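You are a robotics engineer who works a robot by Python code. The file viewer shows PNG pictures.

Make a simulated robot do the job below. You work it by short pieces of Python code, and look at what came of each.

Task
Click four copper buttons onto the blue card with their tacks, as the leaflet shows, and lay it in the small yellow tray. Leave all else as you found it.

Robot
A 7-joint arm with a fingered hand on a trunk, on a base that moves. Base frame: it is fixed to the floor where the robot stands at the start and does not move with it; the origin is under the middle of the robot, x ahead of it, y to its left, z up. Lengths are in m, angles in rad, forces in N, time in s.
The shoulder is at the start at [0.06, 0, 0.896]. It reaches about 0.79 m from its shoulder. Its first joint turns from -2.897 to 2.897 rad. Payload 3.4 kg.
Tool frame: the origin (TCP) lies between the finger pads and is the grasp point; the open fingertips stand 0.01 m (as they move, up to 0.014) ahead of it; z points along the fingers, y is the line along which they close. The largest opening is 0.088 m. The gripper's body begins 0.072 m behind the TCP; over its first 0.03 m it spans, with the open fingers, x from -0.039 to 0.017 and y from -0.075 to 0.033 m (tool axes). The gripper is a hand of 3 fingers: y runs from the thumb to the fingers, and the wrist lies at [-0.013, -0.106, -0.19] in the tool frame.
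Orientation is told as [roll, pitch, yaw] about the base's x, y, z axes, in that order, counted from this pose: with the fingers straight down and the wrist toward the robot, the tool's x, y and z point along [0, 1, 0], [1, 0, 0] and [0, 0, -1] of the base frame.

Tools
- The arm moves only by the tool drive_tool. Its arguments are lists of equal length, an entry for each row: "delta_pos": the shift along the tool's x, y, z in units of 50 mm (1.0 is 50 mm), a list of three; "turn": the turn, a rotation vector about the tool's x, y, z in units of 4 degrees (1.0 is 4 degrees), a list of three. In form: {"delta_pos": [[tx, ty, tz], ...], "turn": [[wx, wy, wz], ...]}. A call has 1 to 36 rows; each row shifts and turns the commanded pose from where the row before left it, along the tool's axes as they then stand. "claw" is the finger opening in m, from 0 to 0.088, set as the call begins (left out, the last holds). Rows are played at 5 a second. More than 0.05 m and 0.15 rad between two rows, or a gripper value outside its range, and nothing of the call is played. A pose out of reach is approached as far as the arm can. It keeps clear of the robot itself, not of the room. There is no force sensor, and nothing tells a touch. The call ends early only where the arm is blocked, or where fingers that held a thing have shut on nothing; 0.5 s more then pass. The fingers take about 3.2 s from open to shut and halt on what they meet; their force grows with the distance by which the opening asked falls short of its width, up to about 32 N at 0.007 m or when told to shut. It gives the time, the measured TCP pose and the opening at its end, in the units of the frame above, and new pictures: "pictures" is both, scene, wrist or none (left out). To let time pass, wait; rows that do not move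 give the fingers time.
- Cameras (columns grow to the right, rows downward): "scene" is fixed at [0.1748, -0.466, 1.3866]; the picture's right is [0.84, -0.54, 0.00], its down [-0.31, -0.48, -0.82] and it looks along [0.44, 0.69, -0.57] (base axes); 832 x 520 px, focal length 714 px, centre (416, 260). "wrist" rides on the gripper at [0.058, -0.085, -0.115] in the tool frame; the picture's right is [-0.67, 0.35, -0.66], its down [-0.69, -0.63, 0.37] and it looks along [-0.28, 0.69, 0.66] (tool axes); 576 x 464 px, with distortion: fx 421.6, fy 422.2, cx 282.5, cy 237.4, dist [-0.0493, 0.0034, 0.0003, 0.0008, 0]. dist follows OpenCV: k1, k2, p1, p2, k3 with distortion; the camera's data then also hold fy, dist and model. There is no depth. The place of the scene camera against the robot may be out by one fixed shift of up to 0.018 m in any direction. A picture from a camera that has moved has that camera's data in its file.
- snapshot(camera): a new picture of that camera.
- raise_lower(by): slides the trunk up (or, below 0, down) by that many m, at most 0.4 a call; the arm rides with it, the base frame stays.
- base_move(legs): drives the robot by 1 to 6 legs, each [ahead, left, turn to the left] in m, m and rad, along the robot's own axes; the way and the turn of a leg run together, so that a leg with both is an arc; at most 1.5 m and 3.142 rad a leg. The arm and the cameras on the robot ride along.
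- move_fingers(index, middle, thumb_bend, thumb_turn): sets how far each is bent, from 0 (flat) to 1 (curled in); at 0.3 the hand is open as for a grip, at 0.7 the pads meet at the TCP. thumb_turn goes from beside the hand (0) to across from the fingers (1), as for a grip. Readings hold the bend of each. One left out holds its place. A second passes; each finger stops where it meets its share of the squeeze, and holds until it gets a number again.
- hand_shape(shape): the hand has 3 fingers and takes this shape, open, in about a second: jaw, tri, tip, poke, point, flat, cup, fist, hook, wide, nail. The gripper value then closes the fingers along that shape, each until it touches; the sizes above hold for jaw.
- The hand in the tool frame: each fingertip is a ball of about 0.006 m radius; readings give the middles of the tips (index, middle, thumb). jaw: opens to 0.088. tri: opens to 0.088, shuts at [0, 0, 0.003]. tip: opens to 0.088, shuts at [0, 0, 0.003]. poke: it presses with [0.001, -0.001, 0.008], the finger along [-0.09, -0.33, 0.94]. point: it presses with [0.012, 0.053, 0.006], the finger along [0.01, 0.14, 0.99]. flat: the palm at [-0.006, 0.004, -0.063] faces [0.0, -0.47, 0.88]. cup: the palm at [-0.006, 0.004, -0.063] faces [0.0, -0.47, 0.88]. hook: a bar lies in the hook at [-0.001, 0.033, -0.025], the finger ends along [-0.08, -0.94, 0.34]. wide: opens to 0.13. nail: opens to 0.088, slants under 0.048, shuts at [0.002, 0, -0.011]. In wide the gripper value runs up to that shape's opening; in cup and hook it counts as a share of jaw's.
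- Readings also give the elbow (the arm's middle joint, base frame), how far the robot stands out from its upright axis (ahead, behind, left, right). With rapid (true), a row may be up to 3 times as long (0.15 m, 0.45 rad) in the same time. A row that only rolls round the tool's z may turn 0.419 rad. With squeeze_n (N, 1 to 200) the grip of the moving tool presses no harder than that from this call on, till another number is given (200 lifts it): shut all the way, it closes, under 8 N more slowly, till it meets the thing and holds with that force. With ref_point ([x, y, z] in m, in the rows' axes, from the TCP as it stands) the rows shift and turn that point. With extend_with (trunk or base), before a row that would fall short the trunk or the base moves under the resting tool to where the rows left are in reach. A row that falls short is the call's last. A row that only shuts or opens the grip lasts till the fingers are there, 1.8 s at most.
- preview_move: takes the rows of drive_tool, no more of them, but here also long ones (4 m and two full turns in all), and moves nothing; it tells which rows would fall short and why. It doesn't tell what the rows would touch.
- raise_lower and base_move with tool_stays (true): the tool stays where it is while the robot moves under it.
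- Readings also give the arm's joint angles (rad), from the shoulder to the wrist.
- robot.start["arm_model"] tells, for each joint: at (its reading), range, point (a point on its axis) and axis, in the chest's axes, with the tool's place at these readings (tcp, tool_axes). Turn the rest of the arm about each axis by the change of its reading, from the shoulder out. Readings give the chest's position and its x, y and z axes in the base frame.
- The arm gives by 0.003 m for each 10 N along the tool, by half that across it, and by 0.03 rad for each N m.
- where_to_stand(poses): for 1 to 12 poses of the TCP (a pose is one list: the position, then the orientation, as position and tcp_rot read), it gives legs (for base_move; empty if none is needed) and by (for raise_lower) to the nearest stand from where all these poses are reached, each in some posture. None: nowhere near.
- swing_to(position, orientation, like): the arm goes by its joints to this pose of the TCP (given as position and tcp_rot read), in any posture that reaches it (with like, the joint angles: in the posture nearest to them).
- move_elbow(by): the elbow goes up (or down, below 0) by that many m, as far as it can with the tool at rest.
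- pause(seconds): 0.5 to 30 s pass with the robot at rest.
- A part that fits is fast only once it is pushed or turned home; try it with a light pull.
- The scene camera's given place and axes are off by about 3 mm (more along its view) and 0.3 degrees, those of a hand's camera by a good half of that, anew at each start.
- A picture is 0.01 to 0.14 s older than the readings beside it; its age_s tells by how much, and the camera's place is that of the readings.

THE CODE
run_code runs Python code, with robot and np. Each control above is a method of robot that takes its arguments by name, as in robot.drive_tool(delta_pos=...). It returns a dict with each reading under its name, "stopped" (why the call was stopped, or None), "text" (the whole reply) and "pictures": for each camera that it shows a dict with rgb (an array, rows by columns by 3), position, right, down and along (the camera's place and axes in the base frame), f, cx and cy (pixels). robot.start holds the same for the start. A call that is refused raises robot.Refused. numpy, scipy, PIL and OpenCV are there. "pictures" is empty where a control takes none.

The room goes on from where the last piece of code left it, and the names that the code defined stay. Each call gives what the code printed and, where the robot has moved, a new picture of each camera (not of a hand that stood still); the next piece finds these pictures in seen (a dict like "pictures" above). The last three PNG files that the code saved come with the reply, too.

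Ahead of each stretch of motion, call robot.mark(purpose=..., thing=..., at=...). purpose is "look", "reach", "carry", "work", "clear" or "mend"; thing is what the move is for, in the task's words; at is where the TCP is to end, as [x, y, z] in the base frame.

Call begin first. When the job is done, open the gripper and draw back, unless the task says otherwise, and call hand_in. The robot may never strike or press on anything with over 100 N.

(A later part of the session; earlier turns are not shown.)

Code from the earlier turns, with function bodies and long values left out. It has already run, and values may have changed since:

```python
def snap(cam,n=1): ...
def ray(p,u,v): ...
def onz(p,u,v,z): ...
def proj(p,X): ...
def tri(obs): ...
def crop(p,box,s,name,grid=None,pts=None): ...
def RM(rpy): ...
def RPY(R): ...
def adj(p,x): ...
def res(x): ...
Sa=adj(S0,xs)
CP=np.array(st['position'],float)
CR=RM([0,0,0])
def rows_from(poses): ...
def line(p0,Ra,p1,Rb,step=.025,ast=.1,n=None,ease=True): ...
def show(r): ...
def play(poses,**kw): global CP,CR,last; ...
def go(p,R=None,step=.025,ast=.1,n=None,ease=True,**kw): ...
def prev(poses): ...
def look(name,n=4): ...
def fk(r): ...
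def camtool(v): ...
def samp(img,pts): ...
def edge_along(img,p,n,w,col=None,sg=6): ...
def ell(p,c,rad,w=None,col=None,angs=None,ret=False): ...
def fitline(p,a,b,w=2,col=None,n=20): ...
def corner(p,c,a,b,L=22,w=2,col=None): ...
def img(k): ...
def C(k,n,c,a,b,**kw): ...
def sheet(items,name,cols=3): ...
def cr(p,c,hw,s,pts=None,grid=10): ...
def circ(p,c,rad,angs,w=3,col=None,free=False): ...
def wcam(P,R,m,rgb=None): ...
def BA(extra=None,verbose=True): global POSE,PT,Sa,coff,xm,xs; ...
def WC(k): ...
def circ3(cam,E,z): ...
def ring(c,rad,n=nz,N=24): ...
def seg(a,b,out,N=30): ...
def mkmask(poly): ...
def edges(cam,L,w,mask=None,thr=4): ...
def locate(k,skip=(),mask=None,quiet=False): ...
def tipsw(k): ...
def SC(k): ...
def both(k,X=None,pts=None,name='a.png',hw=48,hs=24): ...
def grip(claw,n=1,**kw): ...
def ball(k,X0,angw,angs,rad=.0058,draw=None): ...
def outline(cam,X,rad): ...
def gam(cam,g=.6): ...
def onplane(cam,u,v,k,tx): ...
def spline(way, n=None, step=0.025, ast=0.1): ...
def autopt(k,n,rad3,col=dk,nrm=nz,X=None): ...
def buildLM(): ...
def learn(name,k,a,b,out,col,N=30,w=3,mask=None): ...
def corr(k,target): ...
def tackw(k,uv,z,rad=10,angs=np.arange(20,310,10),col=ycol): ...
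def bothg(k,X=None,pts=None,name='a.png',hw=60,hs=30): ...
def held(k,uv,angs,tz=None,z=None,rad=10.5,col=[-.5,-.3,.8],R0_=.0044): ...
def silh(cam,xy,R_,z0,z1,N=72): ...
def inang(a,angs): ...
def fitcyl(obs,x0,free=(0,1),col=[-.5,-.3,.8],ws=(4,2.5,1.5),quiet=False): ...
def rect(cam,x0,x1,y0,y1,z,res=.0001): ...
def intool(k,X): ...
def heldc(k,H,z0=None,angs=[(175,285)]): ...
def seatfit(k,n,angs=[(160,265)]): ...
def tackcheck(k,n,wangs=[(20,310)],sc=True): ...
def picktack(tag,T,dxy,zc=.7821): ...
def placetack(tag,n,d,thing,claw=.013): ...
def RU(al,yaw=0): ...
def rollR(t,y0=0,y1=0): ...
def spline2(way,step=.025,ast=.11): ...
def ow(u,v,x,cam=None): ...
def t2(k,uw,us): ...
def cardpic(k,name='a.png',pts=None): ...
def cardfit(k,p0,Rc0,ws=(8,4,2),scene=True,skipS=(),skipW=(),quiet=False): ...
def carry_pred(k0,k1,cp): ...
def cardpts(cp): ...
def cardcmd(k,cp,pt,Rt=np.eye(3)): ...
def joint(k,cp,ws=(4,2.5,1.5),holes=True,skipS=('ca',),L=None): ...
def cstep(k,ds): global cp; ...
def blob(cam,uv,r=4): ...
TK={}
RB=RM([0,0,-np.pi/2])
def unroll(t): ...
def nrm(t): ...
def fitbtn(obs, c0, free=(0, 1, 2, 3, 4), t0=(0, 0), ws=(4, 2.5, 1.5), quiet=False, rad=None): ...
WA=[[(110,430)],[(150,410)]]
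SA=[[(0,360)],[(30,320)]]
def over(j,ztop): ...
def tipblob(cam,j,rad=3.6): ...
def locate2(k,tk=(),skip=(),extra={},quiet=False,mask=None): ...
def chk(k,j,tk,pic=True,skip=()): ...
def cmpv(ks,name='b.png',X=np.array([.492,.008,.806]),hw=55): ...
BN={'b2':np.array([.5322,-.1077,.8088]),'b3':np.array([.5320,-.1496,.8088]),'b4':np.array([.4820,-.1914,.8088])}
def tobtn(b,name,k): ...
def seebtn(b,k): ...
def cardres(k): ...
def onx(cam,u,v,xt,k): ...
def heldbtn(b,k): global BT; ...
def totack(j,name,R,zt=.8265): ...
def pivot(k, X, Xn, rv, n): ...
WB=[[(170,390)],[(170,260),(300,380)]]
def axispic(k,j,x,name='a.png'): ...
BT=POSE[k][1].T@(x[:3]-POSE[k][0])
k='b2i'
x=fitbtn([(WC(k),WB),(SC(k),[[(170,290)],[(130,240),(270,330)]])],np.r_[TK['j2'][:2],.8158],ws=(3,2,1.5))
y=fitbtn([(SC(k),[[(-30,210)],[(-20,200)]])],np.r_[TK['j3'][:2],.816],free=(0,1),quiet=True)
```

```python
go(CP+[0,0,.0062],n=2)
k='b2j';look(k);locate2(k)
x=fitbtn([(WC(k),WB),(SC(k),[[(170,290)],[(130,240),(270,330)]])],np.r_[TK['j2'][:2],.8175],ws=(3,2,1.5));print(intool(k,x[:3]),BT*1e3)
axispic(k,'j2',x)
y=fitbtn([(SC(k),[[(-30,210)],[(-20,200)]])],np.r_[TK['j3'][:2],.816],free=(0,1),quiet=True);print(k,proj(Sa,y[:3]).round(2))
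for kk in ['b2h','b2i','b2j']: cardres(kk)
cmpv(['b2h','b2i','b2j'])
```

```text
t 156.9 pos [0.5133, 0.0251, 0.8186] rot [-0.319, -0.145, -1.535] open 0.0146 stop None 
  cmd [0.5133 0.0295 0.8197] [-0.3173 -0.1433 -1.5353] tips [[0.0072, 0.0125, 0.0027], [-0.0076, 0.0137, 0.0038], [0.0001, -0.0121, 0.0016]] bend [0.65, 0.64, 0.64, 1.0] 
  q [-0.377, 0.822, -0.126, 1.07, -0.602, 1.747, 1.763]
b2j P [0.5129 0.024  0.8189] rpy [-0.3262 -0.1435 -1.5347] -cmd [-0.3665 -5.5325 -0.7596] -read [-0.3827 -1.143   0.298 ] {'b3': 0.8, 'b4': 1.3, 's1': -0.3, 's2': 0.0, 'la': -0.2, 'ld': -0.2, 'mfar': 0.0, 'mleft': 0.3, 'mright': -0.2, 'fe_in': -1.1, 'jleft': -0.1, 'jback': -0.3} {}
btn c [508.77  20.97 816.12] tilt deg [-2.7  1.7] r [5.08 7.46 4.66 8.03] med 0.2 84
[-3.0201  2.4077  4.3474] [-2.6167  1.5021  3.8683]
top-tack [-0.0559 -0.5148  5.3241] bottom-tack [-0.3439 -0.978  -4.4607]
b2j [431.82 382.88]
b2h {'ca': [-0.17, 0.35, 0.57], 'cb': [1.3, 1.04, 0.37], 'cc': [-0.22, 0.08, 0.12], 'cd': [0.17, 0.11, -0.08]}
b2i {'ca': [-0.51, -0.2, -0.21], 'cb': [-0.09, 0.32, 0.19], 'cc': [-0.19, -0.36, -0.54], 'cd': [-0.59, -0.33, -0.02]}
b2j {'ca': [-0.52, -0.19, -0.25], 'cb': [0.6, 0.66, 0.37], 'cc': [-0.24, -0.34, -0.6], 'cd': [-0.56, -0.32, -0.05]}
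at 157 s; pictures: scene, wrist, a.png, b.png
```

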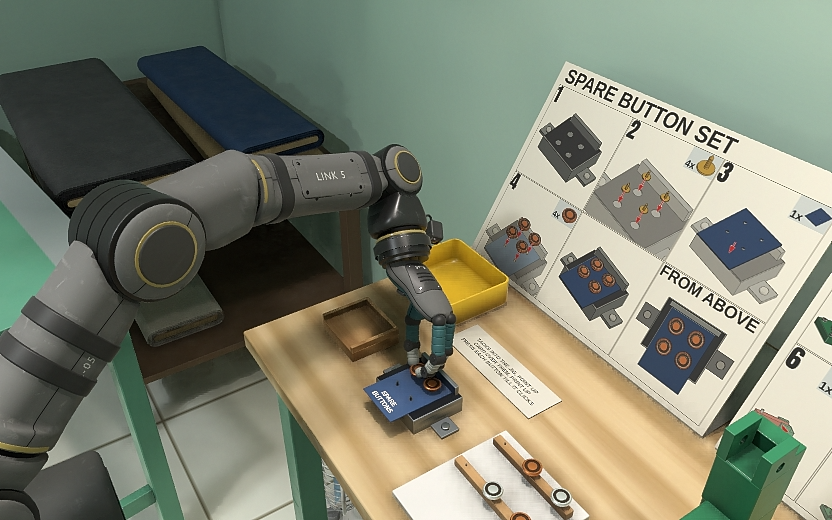

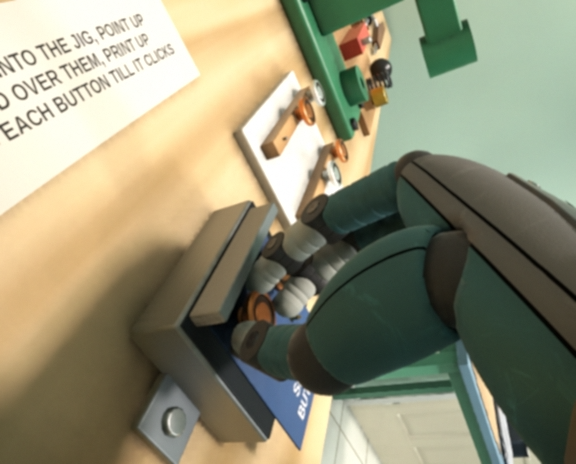

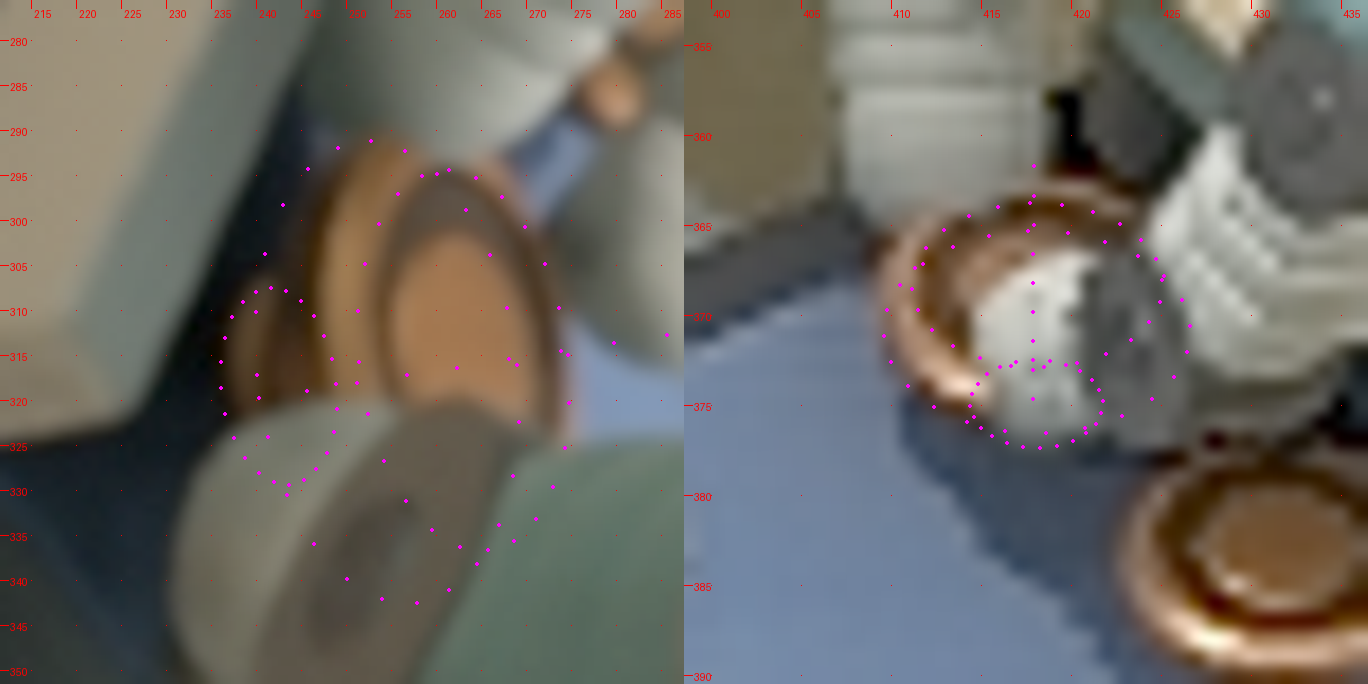

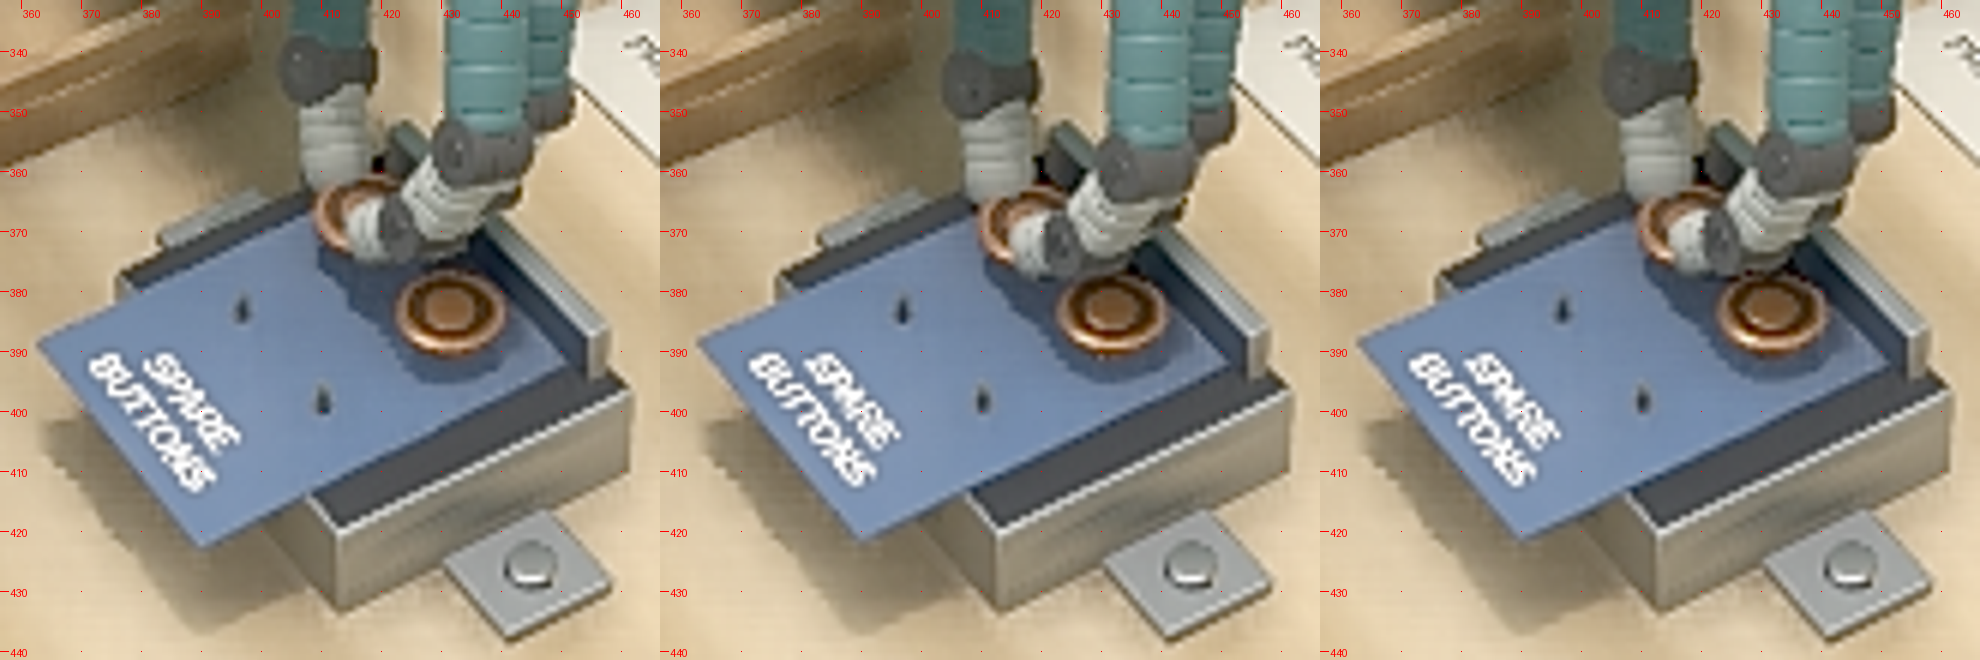

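```python
go(CP+[0,0,.0013],n=1)
k='b2k';look(k);locate2(k)
x=fitbtn([(WC(k),WB),(SC(k),[[(170,290)],[(130,240),(270,330)]])],np.r_[TK['j2'][:2],.8175],ws=(3,2,1.5));print(intool(k,x[:3]),BT*1e3)
axispic(k,'j2',x)
y=fitbtn([(SC(k),[[(-30,210)],[(-20,200)]])],np.r_[TK['j3'][:2],.816],free=(0,1),quiet=True);print(k,proj(Sa,y[:3]).round(2))
for kk in ['b2j','b2k']: cardres(kk)
cmpv(['b2j','b2k'])
```

```text
t 157.7 pos [0.5116, 0.0259, 0.8192] rot [-0.317, -0.145, -1.534] open 0.0149 stop None 
  cmd [0.5133 0.0295 0.821 ] [-0.3173 -0.1433 -1.5353] tips [[0.0072, 0.0125, 0.0027], [-0.0083, 0.0122, 0.0023], [0.0001, -0.0121, 0.0016]] bend [0.65, 0.65, 0.63, 1.0] 
  q [-0.379, 0.82, -0.126, 1.066, -0.6, 1.749, 1.759]
b2k P [0.5129 0.0248 0.8206] rpy [-0.3235 -0.1424 -1.5341] -cmd [-0.4158 -4.6541 -0.3314] -read [ 1.268  -1.0646  1.4262] {'b3': 0.6, 'b4': 1.3, 's1': -0.0, 's2': 0.1, 'la': -0.2, 'ld': -0.2, 'mfar': 0.0, 'mleft': 0.2, 'mright': -0.1, 'fe_in': -1.0, 'fe_out': -0.2, 'jleft': -0.1, 'jback': -0.4} {}
btn c [509.54  22.65 817.58] tilt deg [-1.6  1. ] r [4.89 7.5  2.82 8.27] med 0.12 85
[-2.1787  1.6104  4.2197] [-2.6167  1.5021  3.8683]
top-tack [0.7143 1.1619 6.7802] bottom-tack [ 0.5427  0.8865 -3.0145]
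b2k [431.3  382.89]
b2j {'ca': [-0.52, -0.19, -0.25], 'cb': [0.6, 0.66, 0.37], 'cc': [-0.24, -0.34, -0.6], 'cd': [-0.56, -0.32, -0.05]}
b2k {'ca': [-0.69, -0.37, -0.3], 'cb': [1.24, 1.25, 1.22], 'cc': [0.54, 1.08, 1.43], 'cd': [-0.1, -0.58, -0.81]}
at 158 s; pictures: scene, wrist, a.png, b.png
```

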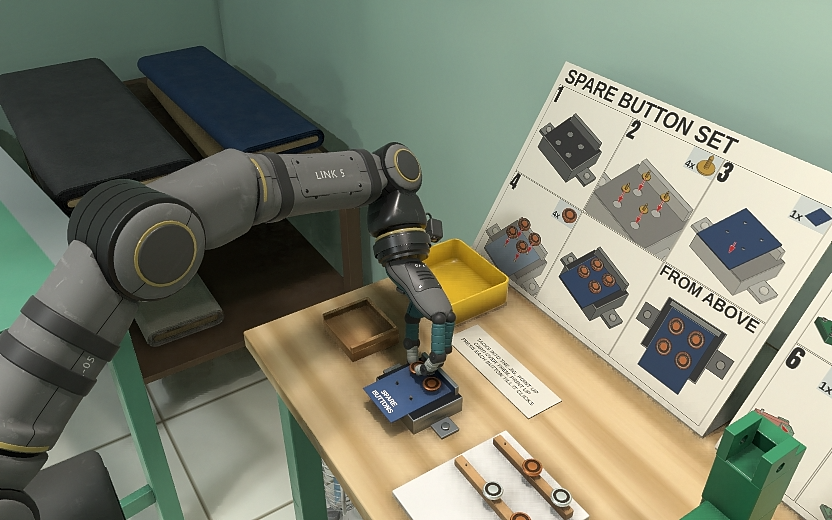

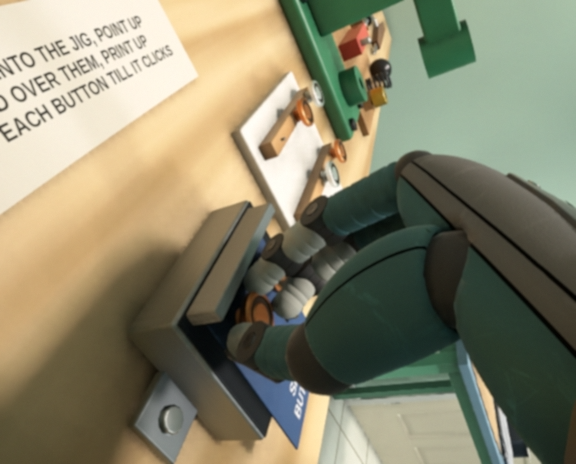

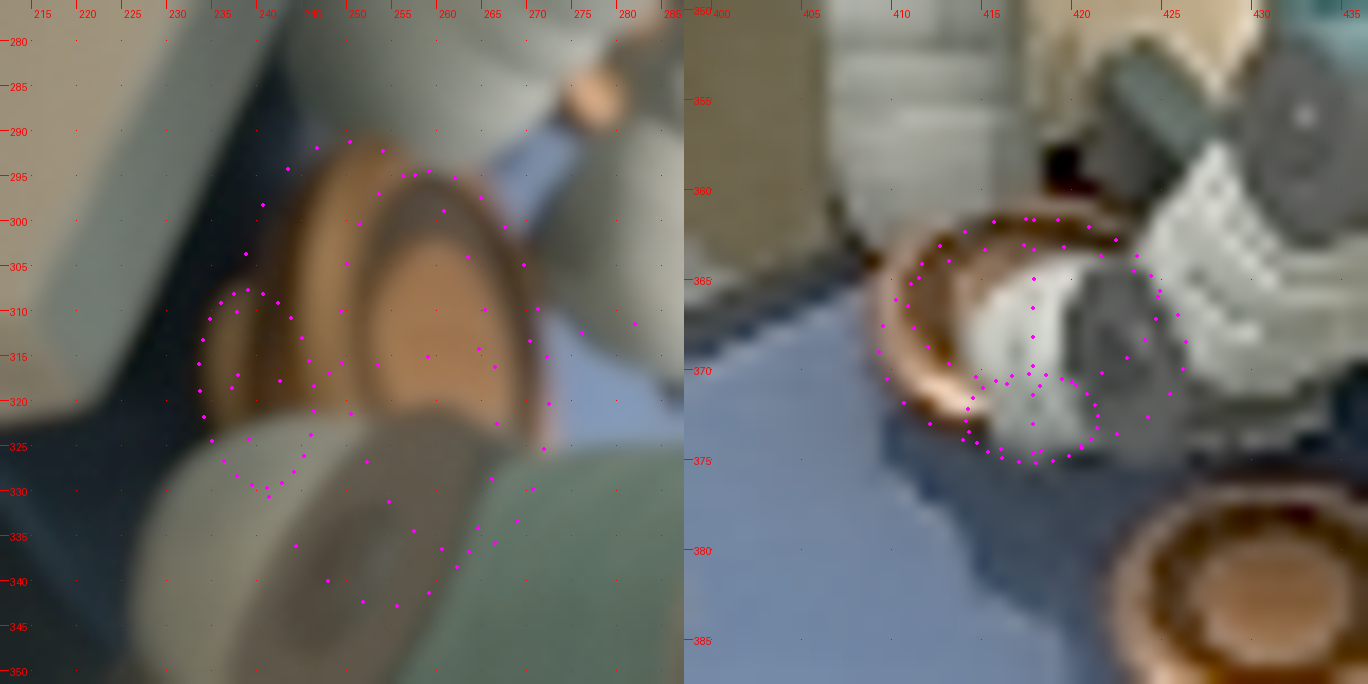

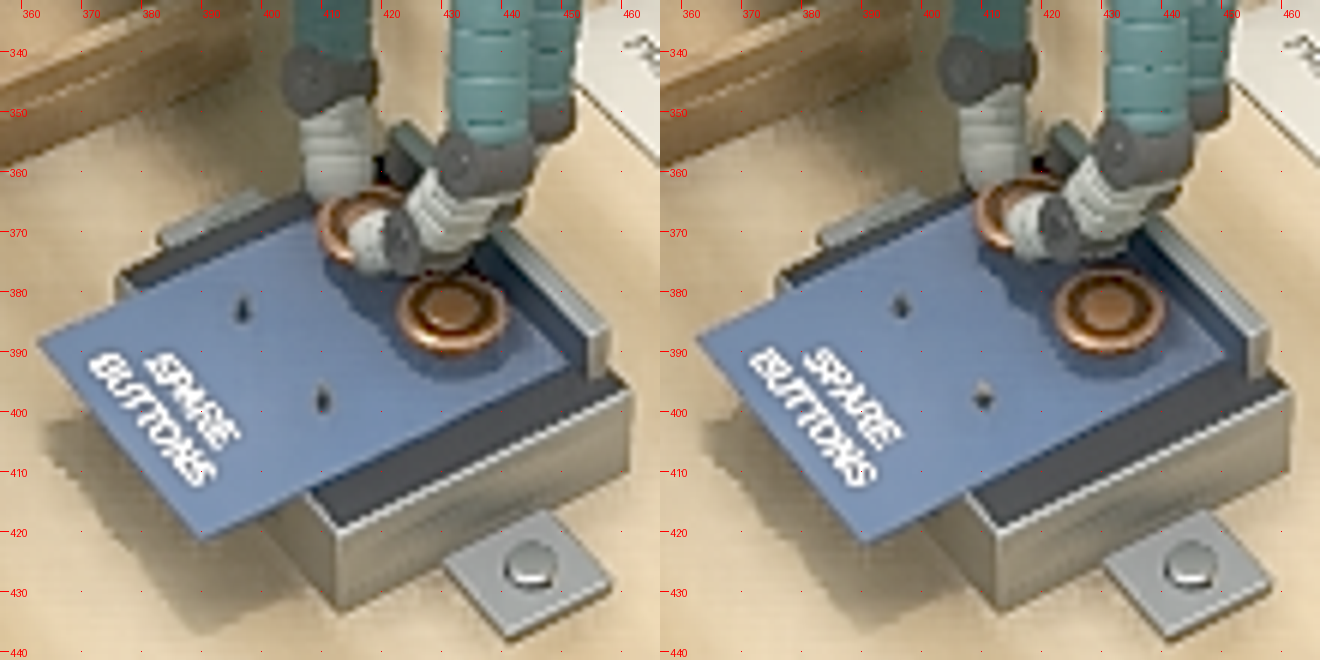

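```python
go(CP+[0,-.0008,-.003],n=2)
robot.mark(purpose='clear',thing='second copper button',at=(POSE['b2k'][0]+[0,0,.014]).tolist())
grip(.0225)
k='b2l';look(k);locate2(k);cardres(k);bothg(k,X=np.r_[TK['j2'][:2],.814],hw=70,hs=40)
```

```text
t 159.1 pos [0.5127, 0.0246, 0.817] rot [-0.314, -0.147, -1.536] open 0.0154 stop None 
  cmd [0.5133 0.0287 0.818 ] [-0.3173 -0.1433 -1.5353] tips [[0.0072, 0.0109, 0.0026], [-0.0076, 0.0114, 0.0022], [-0.0005, -0.0129, 0.0013]] bend [0.65, 0.66, 0.63, 1.0] 
  q [-0.377, 0.82, -0.126, 1.072, -0.6, 1.744, 1.763]
t 160.4 pos [0.5119, 0.0244, 0.816] rot [-0.315, -0.146, -1.532] open 0.0209 stop None 
  cmd [0.5133 0.0287 0.818 ] [-0.3173 -0.1433 -1.5353] tips [[0.0068, 0.0148, 0.0029], [-0.0077, 0.0148, 0.0024], [0.0004, -0.0169, 0.0024]] bend [0.62, 0.63, 0.6, 1.0] 
  q [-0.377, 0.82, -0.126, 1.075, -0.6, 1.742, 1.765]
b2l P [0.5126 0.0239 0.8174] rpy [-0.3247 -0.1426 -1.5345] -cmd [-0.6728 -4.7614 -0.5756] -read [ 0.711  -0.4719  1.382 ] {'b3': 0.5, 'b4': 1.3, 's1': -0.4, 's2': 0.1, 'la': -0.2, 'ld': -0.2, 'mfar': -0.0, 'mleft': 0.3, 'mright': -0.2, 'fe_in': -1.1, 'jleft': -0.1, 'jback': -0.3} {}
b2l {'ca': [-1.22, -0.92, -0.86], 'cb': [-0.22, 1.02, 0.95], 'cc': [0.49, 0.68, 0.63], 'cd': [-0.53, -0.51, -0.35]}
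at 160 s; pictures: scene, wrist, a.png
```

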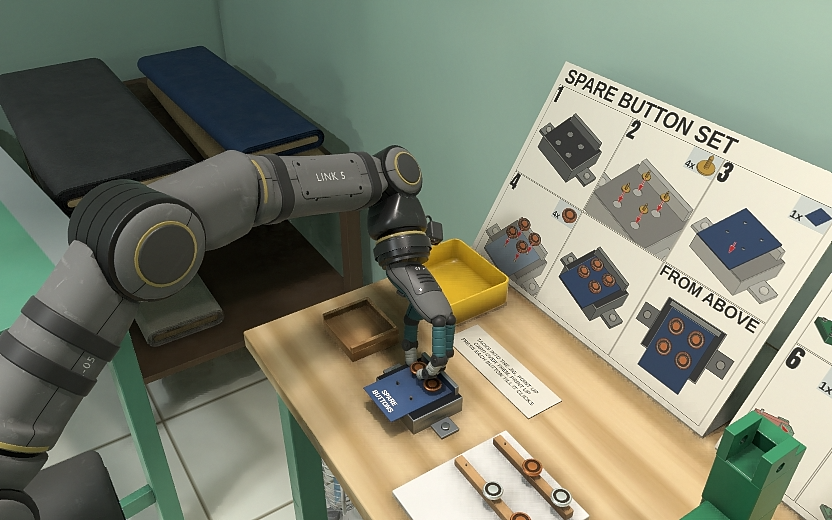

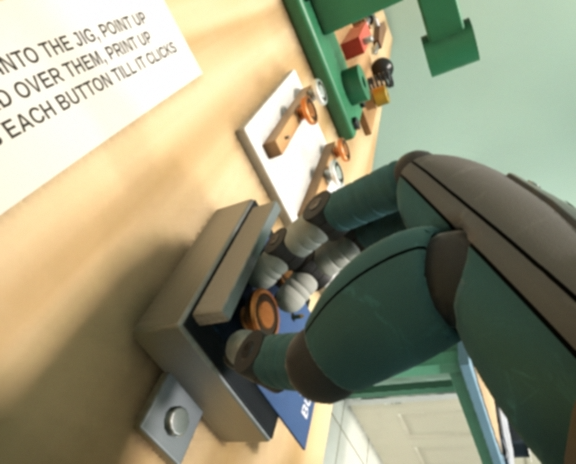

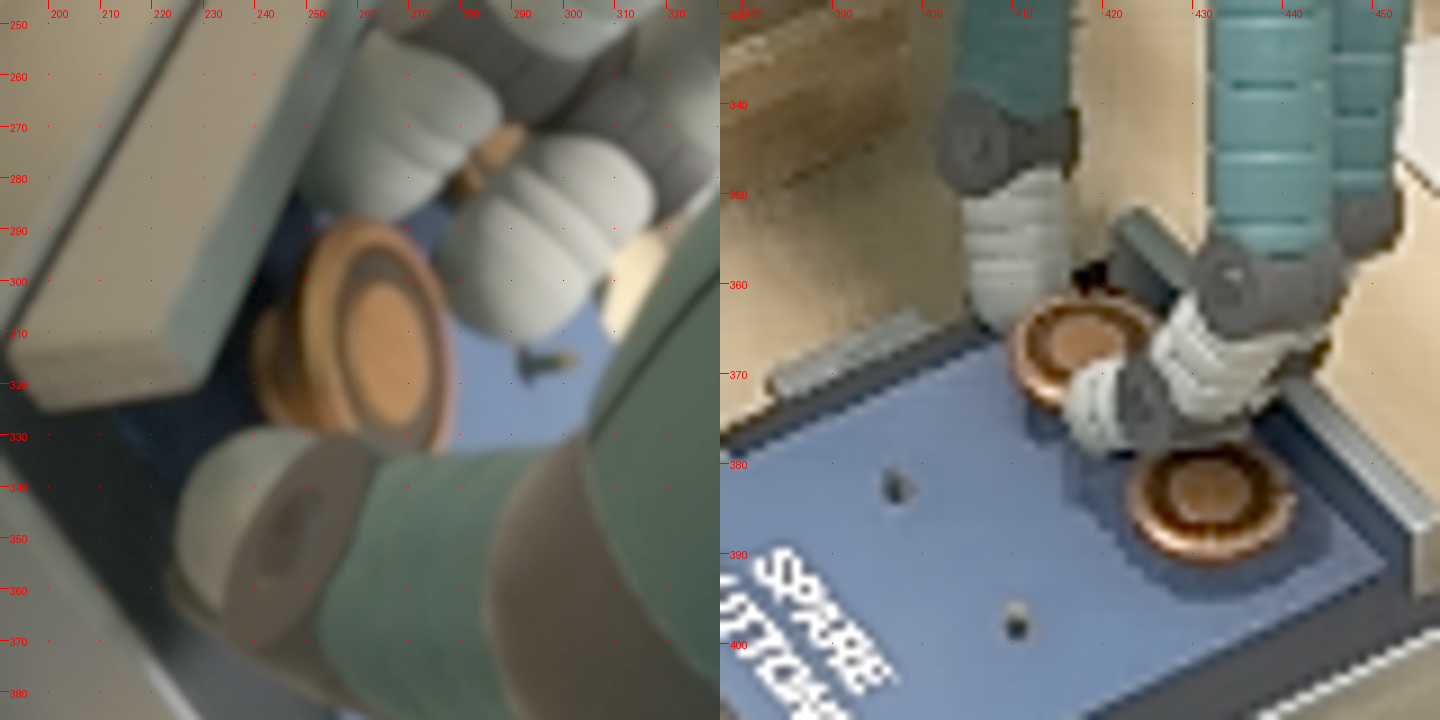

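```python
GT=np.array([-.0005,.0012,.0008])
OFF=np.array([-.0003,-.0045,0.0])
go(CP+[0,0,.012],n=2)
def tobtn2(b,name,k,R):
    t=BN[b]-R@GT
    robot.mark(purpose='reach',thing=name,at=t.tolist())
    c=t-OFF+[0,0,.010]
    W=spline([(CP+[0,-.012,.010],CR,1.2),(np.r_[c[0]-.002,c[1]+.02,.835],R),(c,R,2)])
    play(W,claw=.0275)
    return seebtn(b,k)
x=tobtn2('b3','third copper button','b3a',RB)
cmpv(['b2a','b3a']);cardres('b3a')
```

```text
t 161.3 pos [0.5116, 0.0234, 0.8296] rot [-0.315, -0.145, -1.532] open 0.0223 stop None 
  cmd [0.5133 0.0287 0.83  ] [-0.3173 -0.1433 -1.5353] tips [[0.0066, 0.0168, 0.0027], [-0.0066, 0.0169, 0.0028], [0.0003, -0.0172, 0.0019]] bend [0.6, 0.6, 0.6, 1.0] 
  q [-0.377, 0.805, -0.129, 1.061, -0.604, 1.763, 1.744]
t 164.1 pos [0.5314, -0.1479, 0.8191] rot [0.005, 0.0, -1.57] open 0.0264 stop None 
  cmd [ 0.5328 -0.1439  0.8196] [ 0.      0.     -1.5708] tips [[0.0073, 0.0202, 0.0029], [-0.0075, 0.0204, 0.0029], [-0.0007, -0.0209, 0.0033]] bend [0.57, 0.57, 0.59, 1.0] 
  q [-0.08, 0.543, -0.236, 1.452, -0.579, 1.14, 1.696]
b3a P [ 0.5318 -0.1484  0.8204] rpy [ 0.0048 -0.0007 -1.5716] -cmd [-0.9938 -4.4611  0.783 ] -read [ 0.4062 -0.4611  1.283 ] sd [0.08 0.44 0.35] n 45 med 0.06569688107594979 ['mfar', 'mnear', 'mright']
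btn c [ 531.92 -149.84  808.8 ] tilt deg [0. 0.] r [5.08 8.09] med 0.24 76
  in tool [ 0.05  1.47 11.58] want [-0.5  1.2  0.8]
b3a {'ca': [-0.7, -0.45, -0.36], 'cb': [1.16, 1.1, 1.32], 'cc': [-0.03, 0.29, 1.51], 'cd': [0.26, -0.05, -0.18]}
at 164 s; pictures: scene, wrist, a.png, b.png
```

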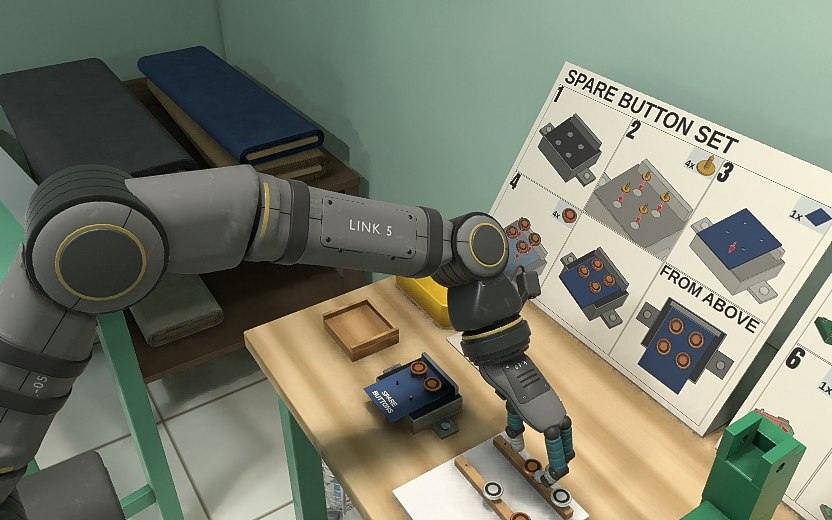

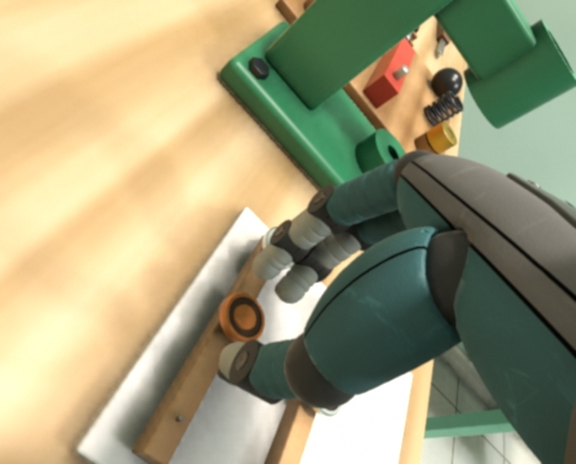

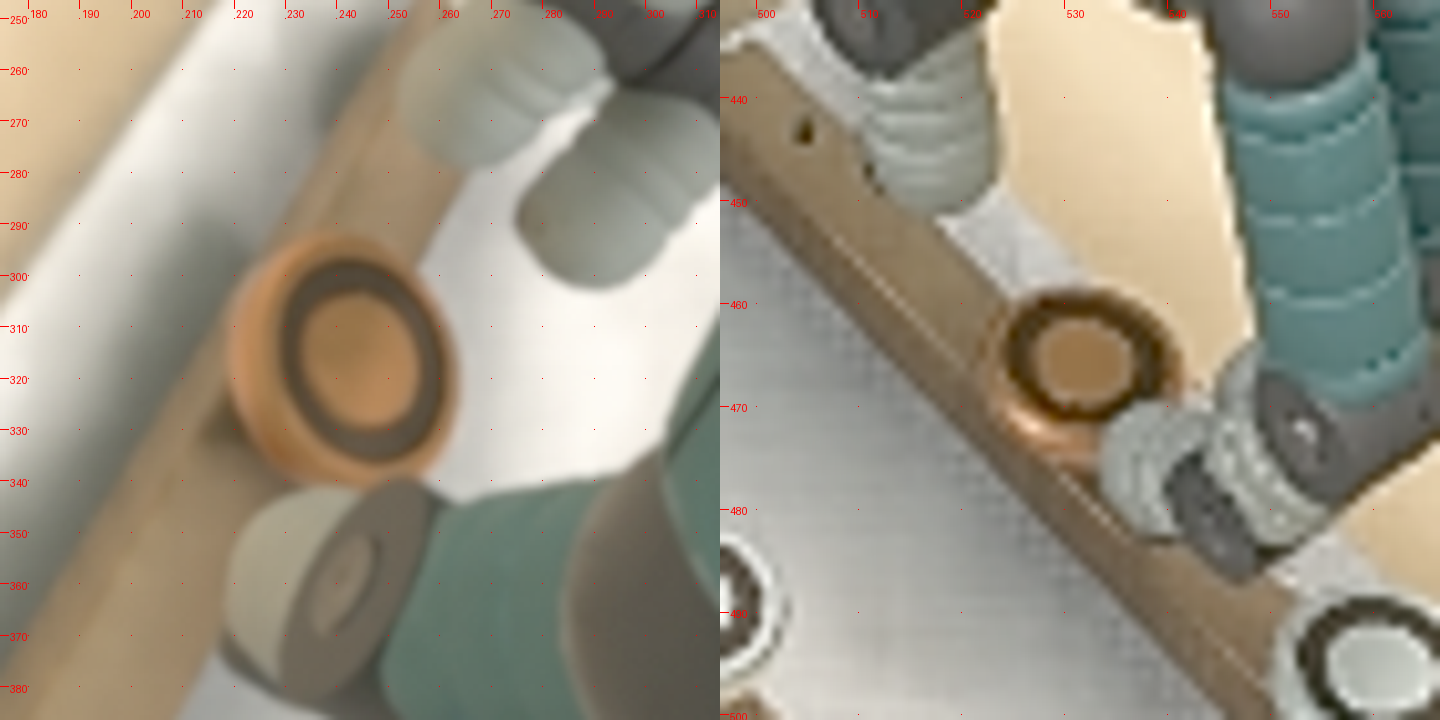

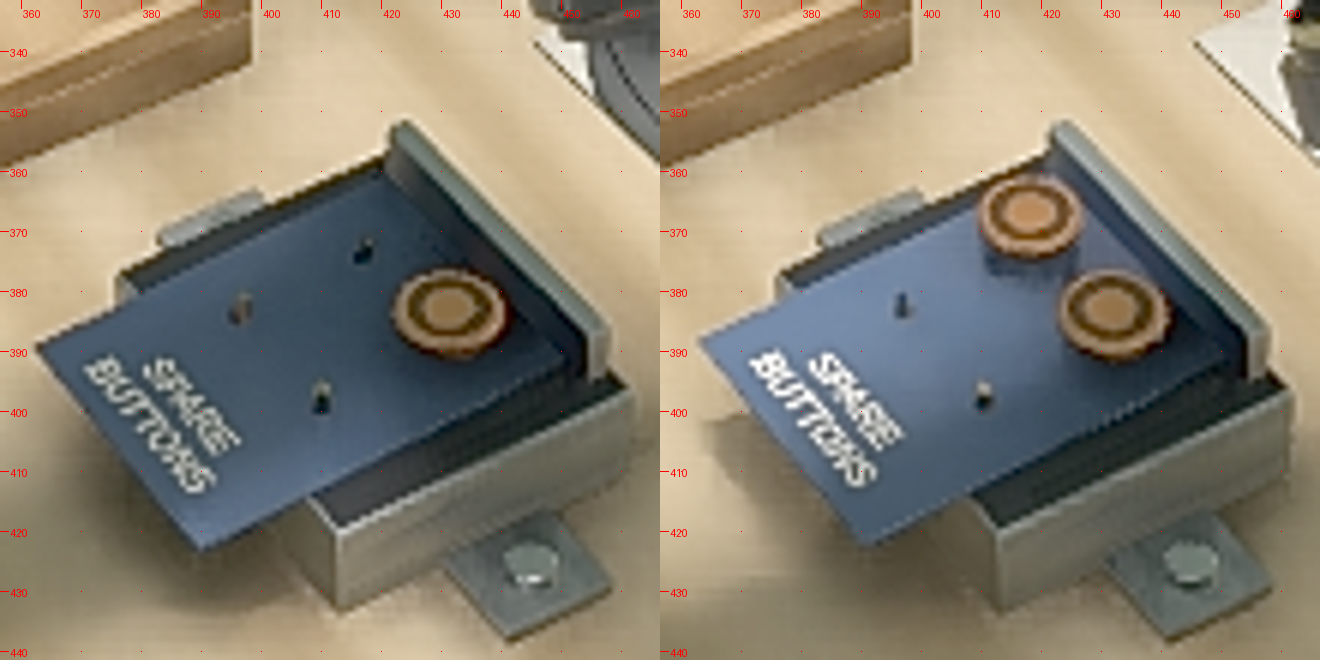

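```python
go(CP+[.0005,0,-.0099],n=3)
x=seebtn('b3','b3b')
x=fitbtn([(WC('b3b'),WA),(SC('b3b'),SA)],BN['b3']);print(intool('b3b',x[:3]),(tipsw('b3b')-x[:3])*1e3)
```

```text
t 165.1 pos [0.5296, -0.1498, 0.809] rot [0.005, 0.0, -1.57] open 0.0264 stop None 
  cmd [ 0.5333 -0.1439  0.8097] [ 0.      0.     -1.5708] tips [[0.0073, 0.0202, 0.0029], [-0.0075, 0.0204, 0.0029], [-0.0007, -0.0209, 0.0033]] bend [0.57, 0.57, 0.59, 1.0] 
  q [-0.082, 0.552, -0.237, 1.475, -0.583, 1.114, 1.714]
b3b P [ 0.5305 -0.1495  0.8099] rpy [ 0.0043 -0.0005 -1.5718] -cmd [-2.7846 -5.6079  0.1948] -read [0.9154 0.2921 0.8948] sd [0.08 0.49 0.34] n 45 med 0.0570596551758186 ['mfar', 'mnear', 'mright']
btn c [ 531.92 -150.24  808.8 ] tilt deg [0. 0.] r [5.04 7.95] med 0.14 75
  in tool [1.4  0.73 1.1 ] want [-0.5  1.2  0.8]
btn c [ 532.01 -149.82  809.17] tilt deg [-0. -2.] r [5.14 8.09 4.95 7.95] med 0.18 159
[1.4879 0.3145 0.7325] [[  5.8014 -19.8923  -2.1333]
 [ -8.9987 -20.0774  -2.197 ]
 [ -2.1555  21.2155  -2.5868]]
at 165 s; pictures: scene, wrist, a.png
```

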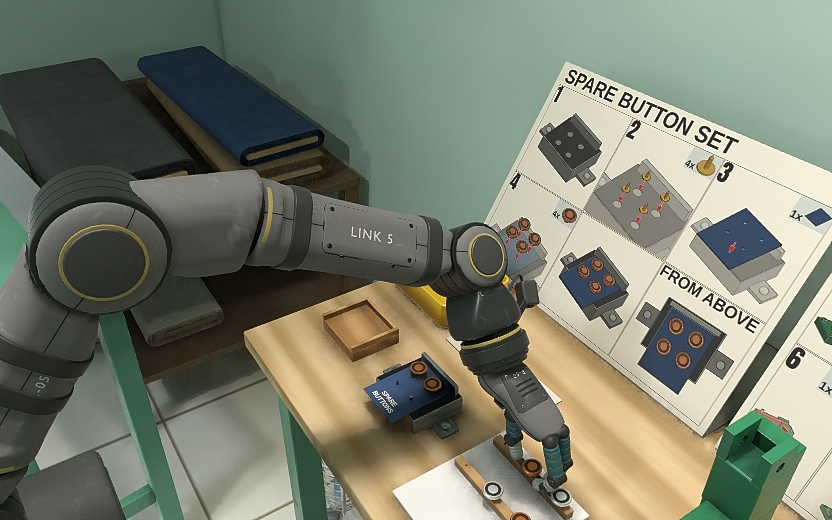

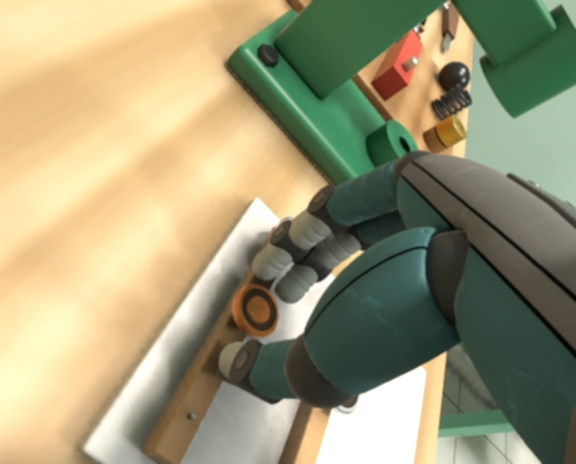

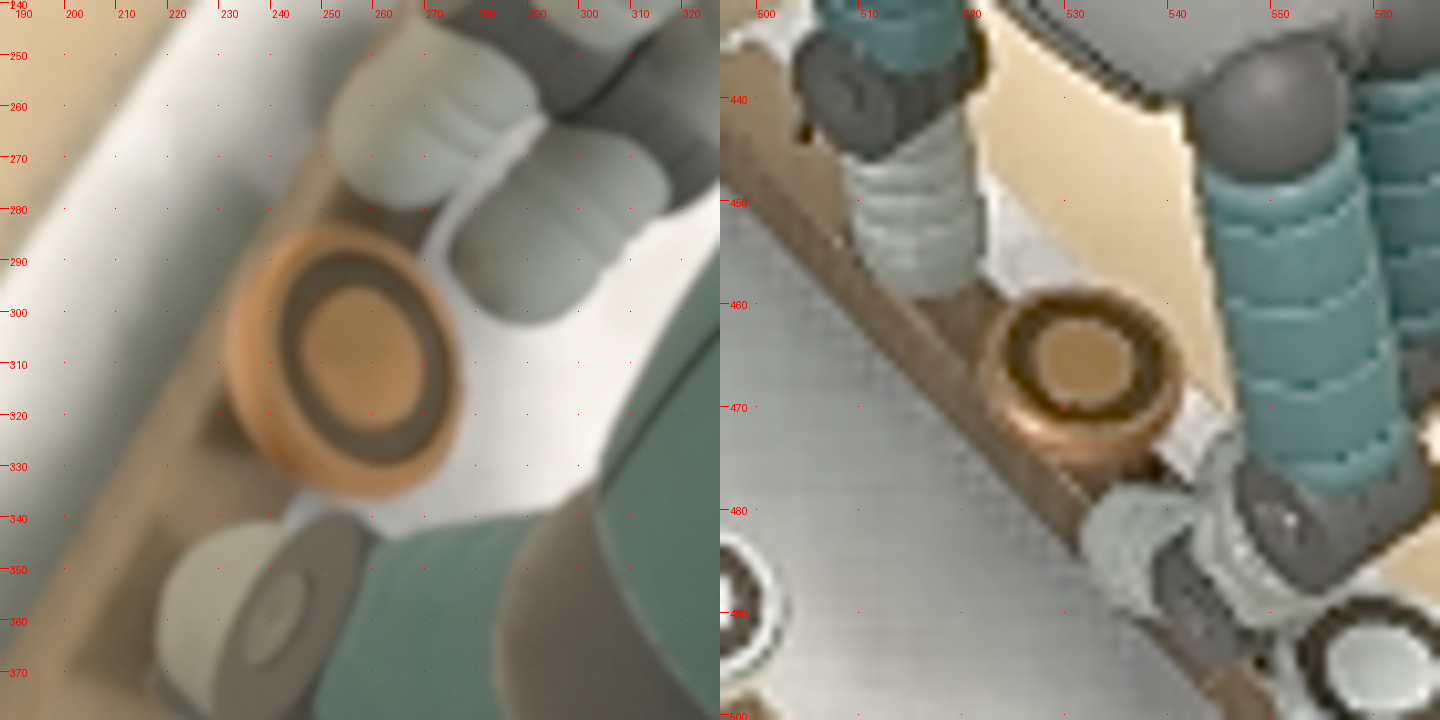

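```python
go(CP+[.0016,.0005,-.0005],n=2)
x=seebtn('b3','b3c');e=intool('b3c',x)
if abs(e[0]+.5)<.8 and abs(e[1]-1.2)<1.0 and -.3<e[2]<1.0:
    grip(0.0,squeeze_n=9);x=heldbtn('b3','b3d')
```

```text
t 165.8 pos [0.5329, -0.1476, 0.8091] rot [0.005, 0.0, -1.57] open 0.0264 stop None 
  cmd [ 0.5349 -0.1434  0.8092] [ 0.      0.     -1.5708] tips [[0.0073, 0.0202, 0.0029], [-0.0075, 0.0204, 0.0029], [-0.0007, -0.0209, 0.0033]] bend [0.57, 0.57, 0.59, 1.0] 
  q [-0.082, 0.564, -0.236, 1.459, -0.579, 1.119, 1.712]
b3c P [ 0.5334 -0.1476  0.8095] rpy [ 0.0055 -0.0006 -1.5715] -cmd [-1.5061 -4.2408  0.3288] -read [ 0.4939 -0.0408  0.4288] sd [0.08 0.27 0.27] n 46 med 0.08572533552213403 ['mfar', 'mnear', 'mright', 's1']
btn c [ 531.93 -149.79  808.8 ] tilt deg [0. 0.] r [5.03 7.88] med 0.1 75
  in tool [-1.47  2.15  0.72] want [-0.5  1.2  0.8]
at 166 s; pictures: scene, wrist, a.png
```

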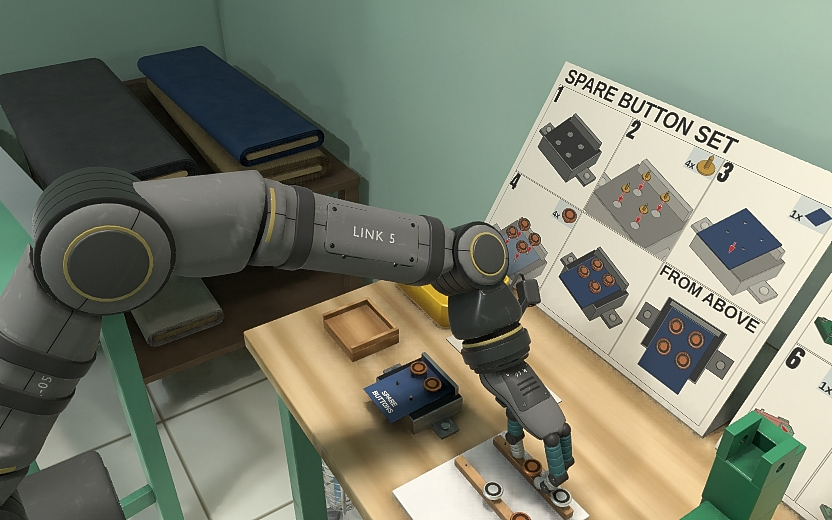

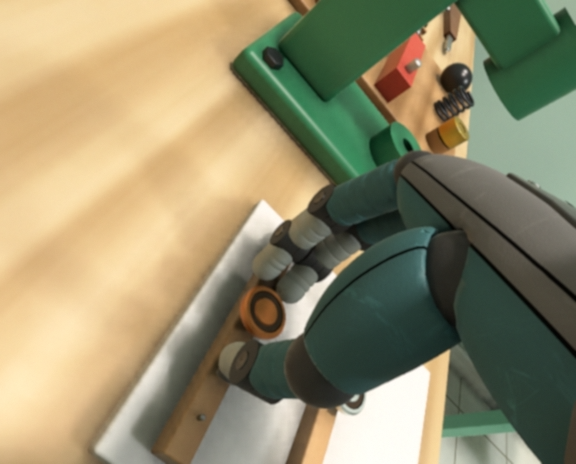

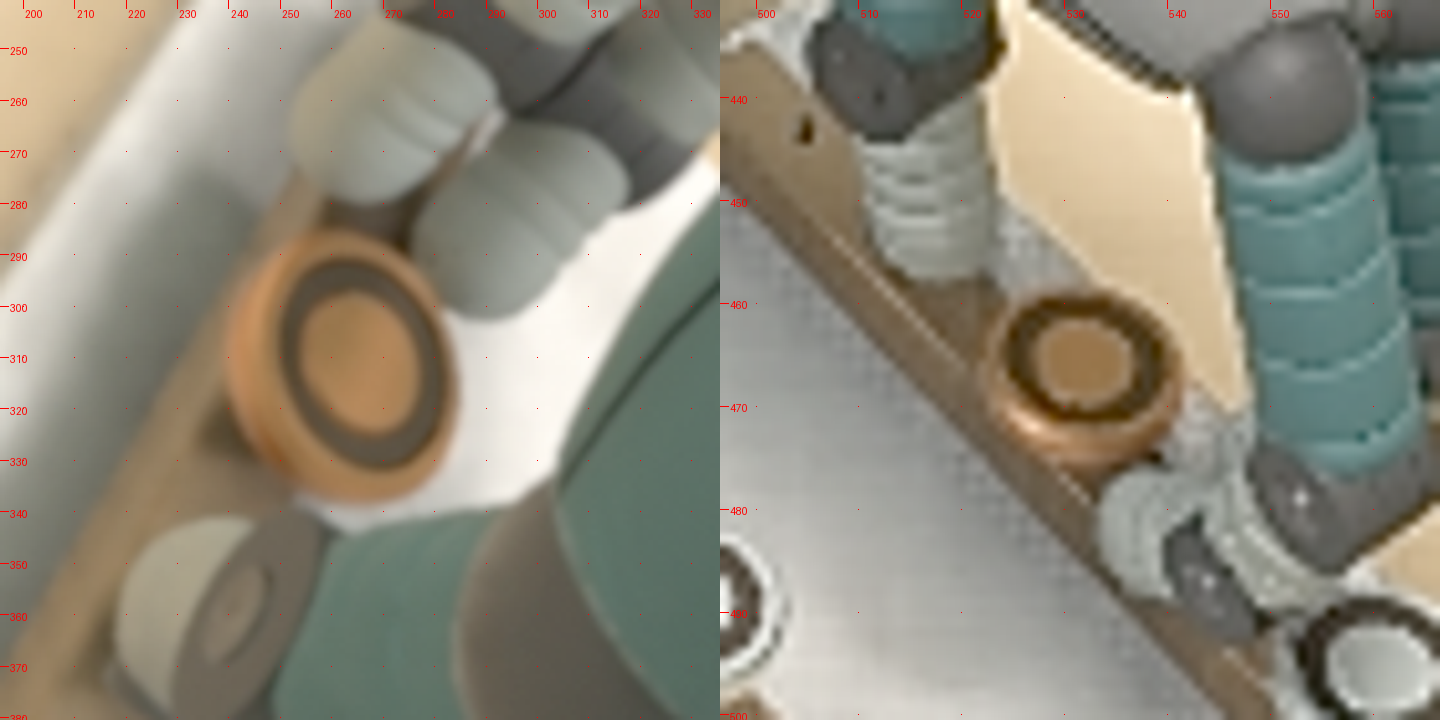

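```python
grip(0.0,squeeze_n=9);x=heldbtn('b3','b3d')
```

```text
t 167.1 pos [0.5329, -0.1475, 0.8091] rot [0.005, 0.0, -1.57] open 0.013 stop None 
  cmd [ 0.5349 -0.1434  0.8092] [ 0.      0.     -1.5708] tips [[0.0064, 0.0131, 0.0031], [-0.0086, 0.0129, 0.0041], [0.0002, -0.0134, 0.0027]] bend [0.64, 0.63, 0.64, 1.0] 
  q [-0.082, 0.564, -0.236, 1.459, -0.581, 1.119, 1.712]
b3d P [ 0.5335 -0.1476  0.8095] rpy [ 0.0058 -0.0006 -1.5714] -cmd [-1.4421 -4.1695  0.3179] -read [ 0.5579 -0.0695  0.4179] sd [0.08 0.27 0.28] n 46 med 0.09290324153554198 ['mfar', 'mnear', 'mright', 's1']
btn c [ 531.81 -149.24  809.05] tilt deg [ 0.4 -0.9] r [4.9  7.83 5.09 8.23] med 0.14 159
[-1.6479  1.6754  0.4626]
[[  8.0557 -11.4313  -2.5838]
 [ -6.9382 -11.2224  -3.6704]
 [  1.8704  15.0728  -2.2361]]
btn c [ 531.89 -149.37  809.05] tilt deg [0.4 1.4] r [4.79 7.68] med 0.16 75
at 167 s; pictures: scene, wrist, a.png
```

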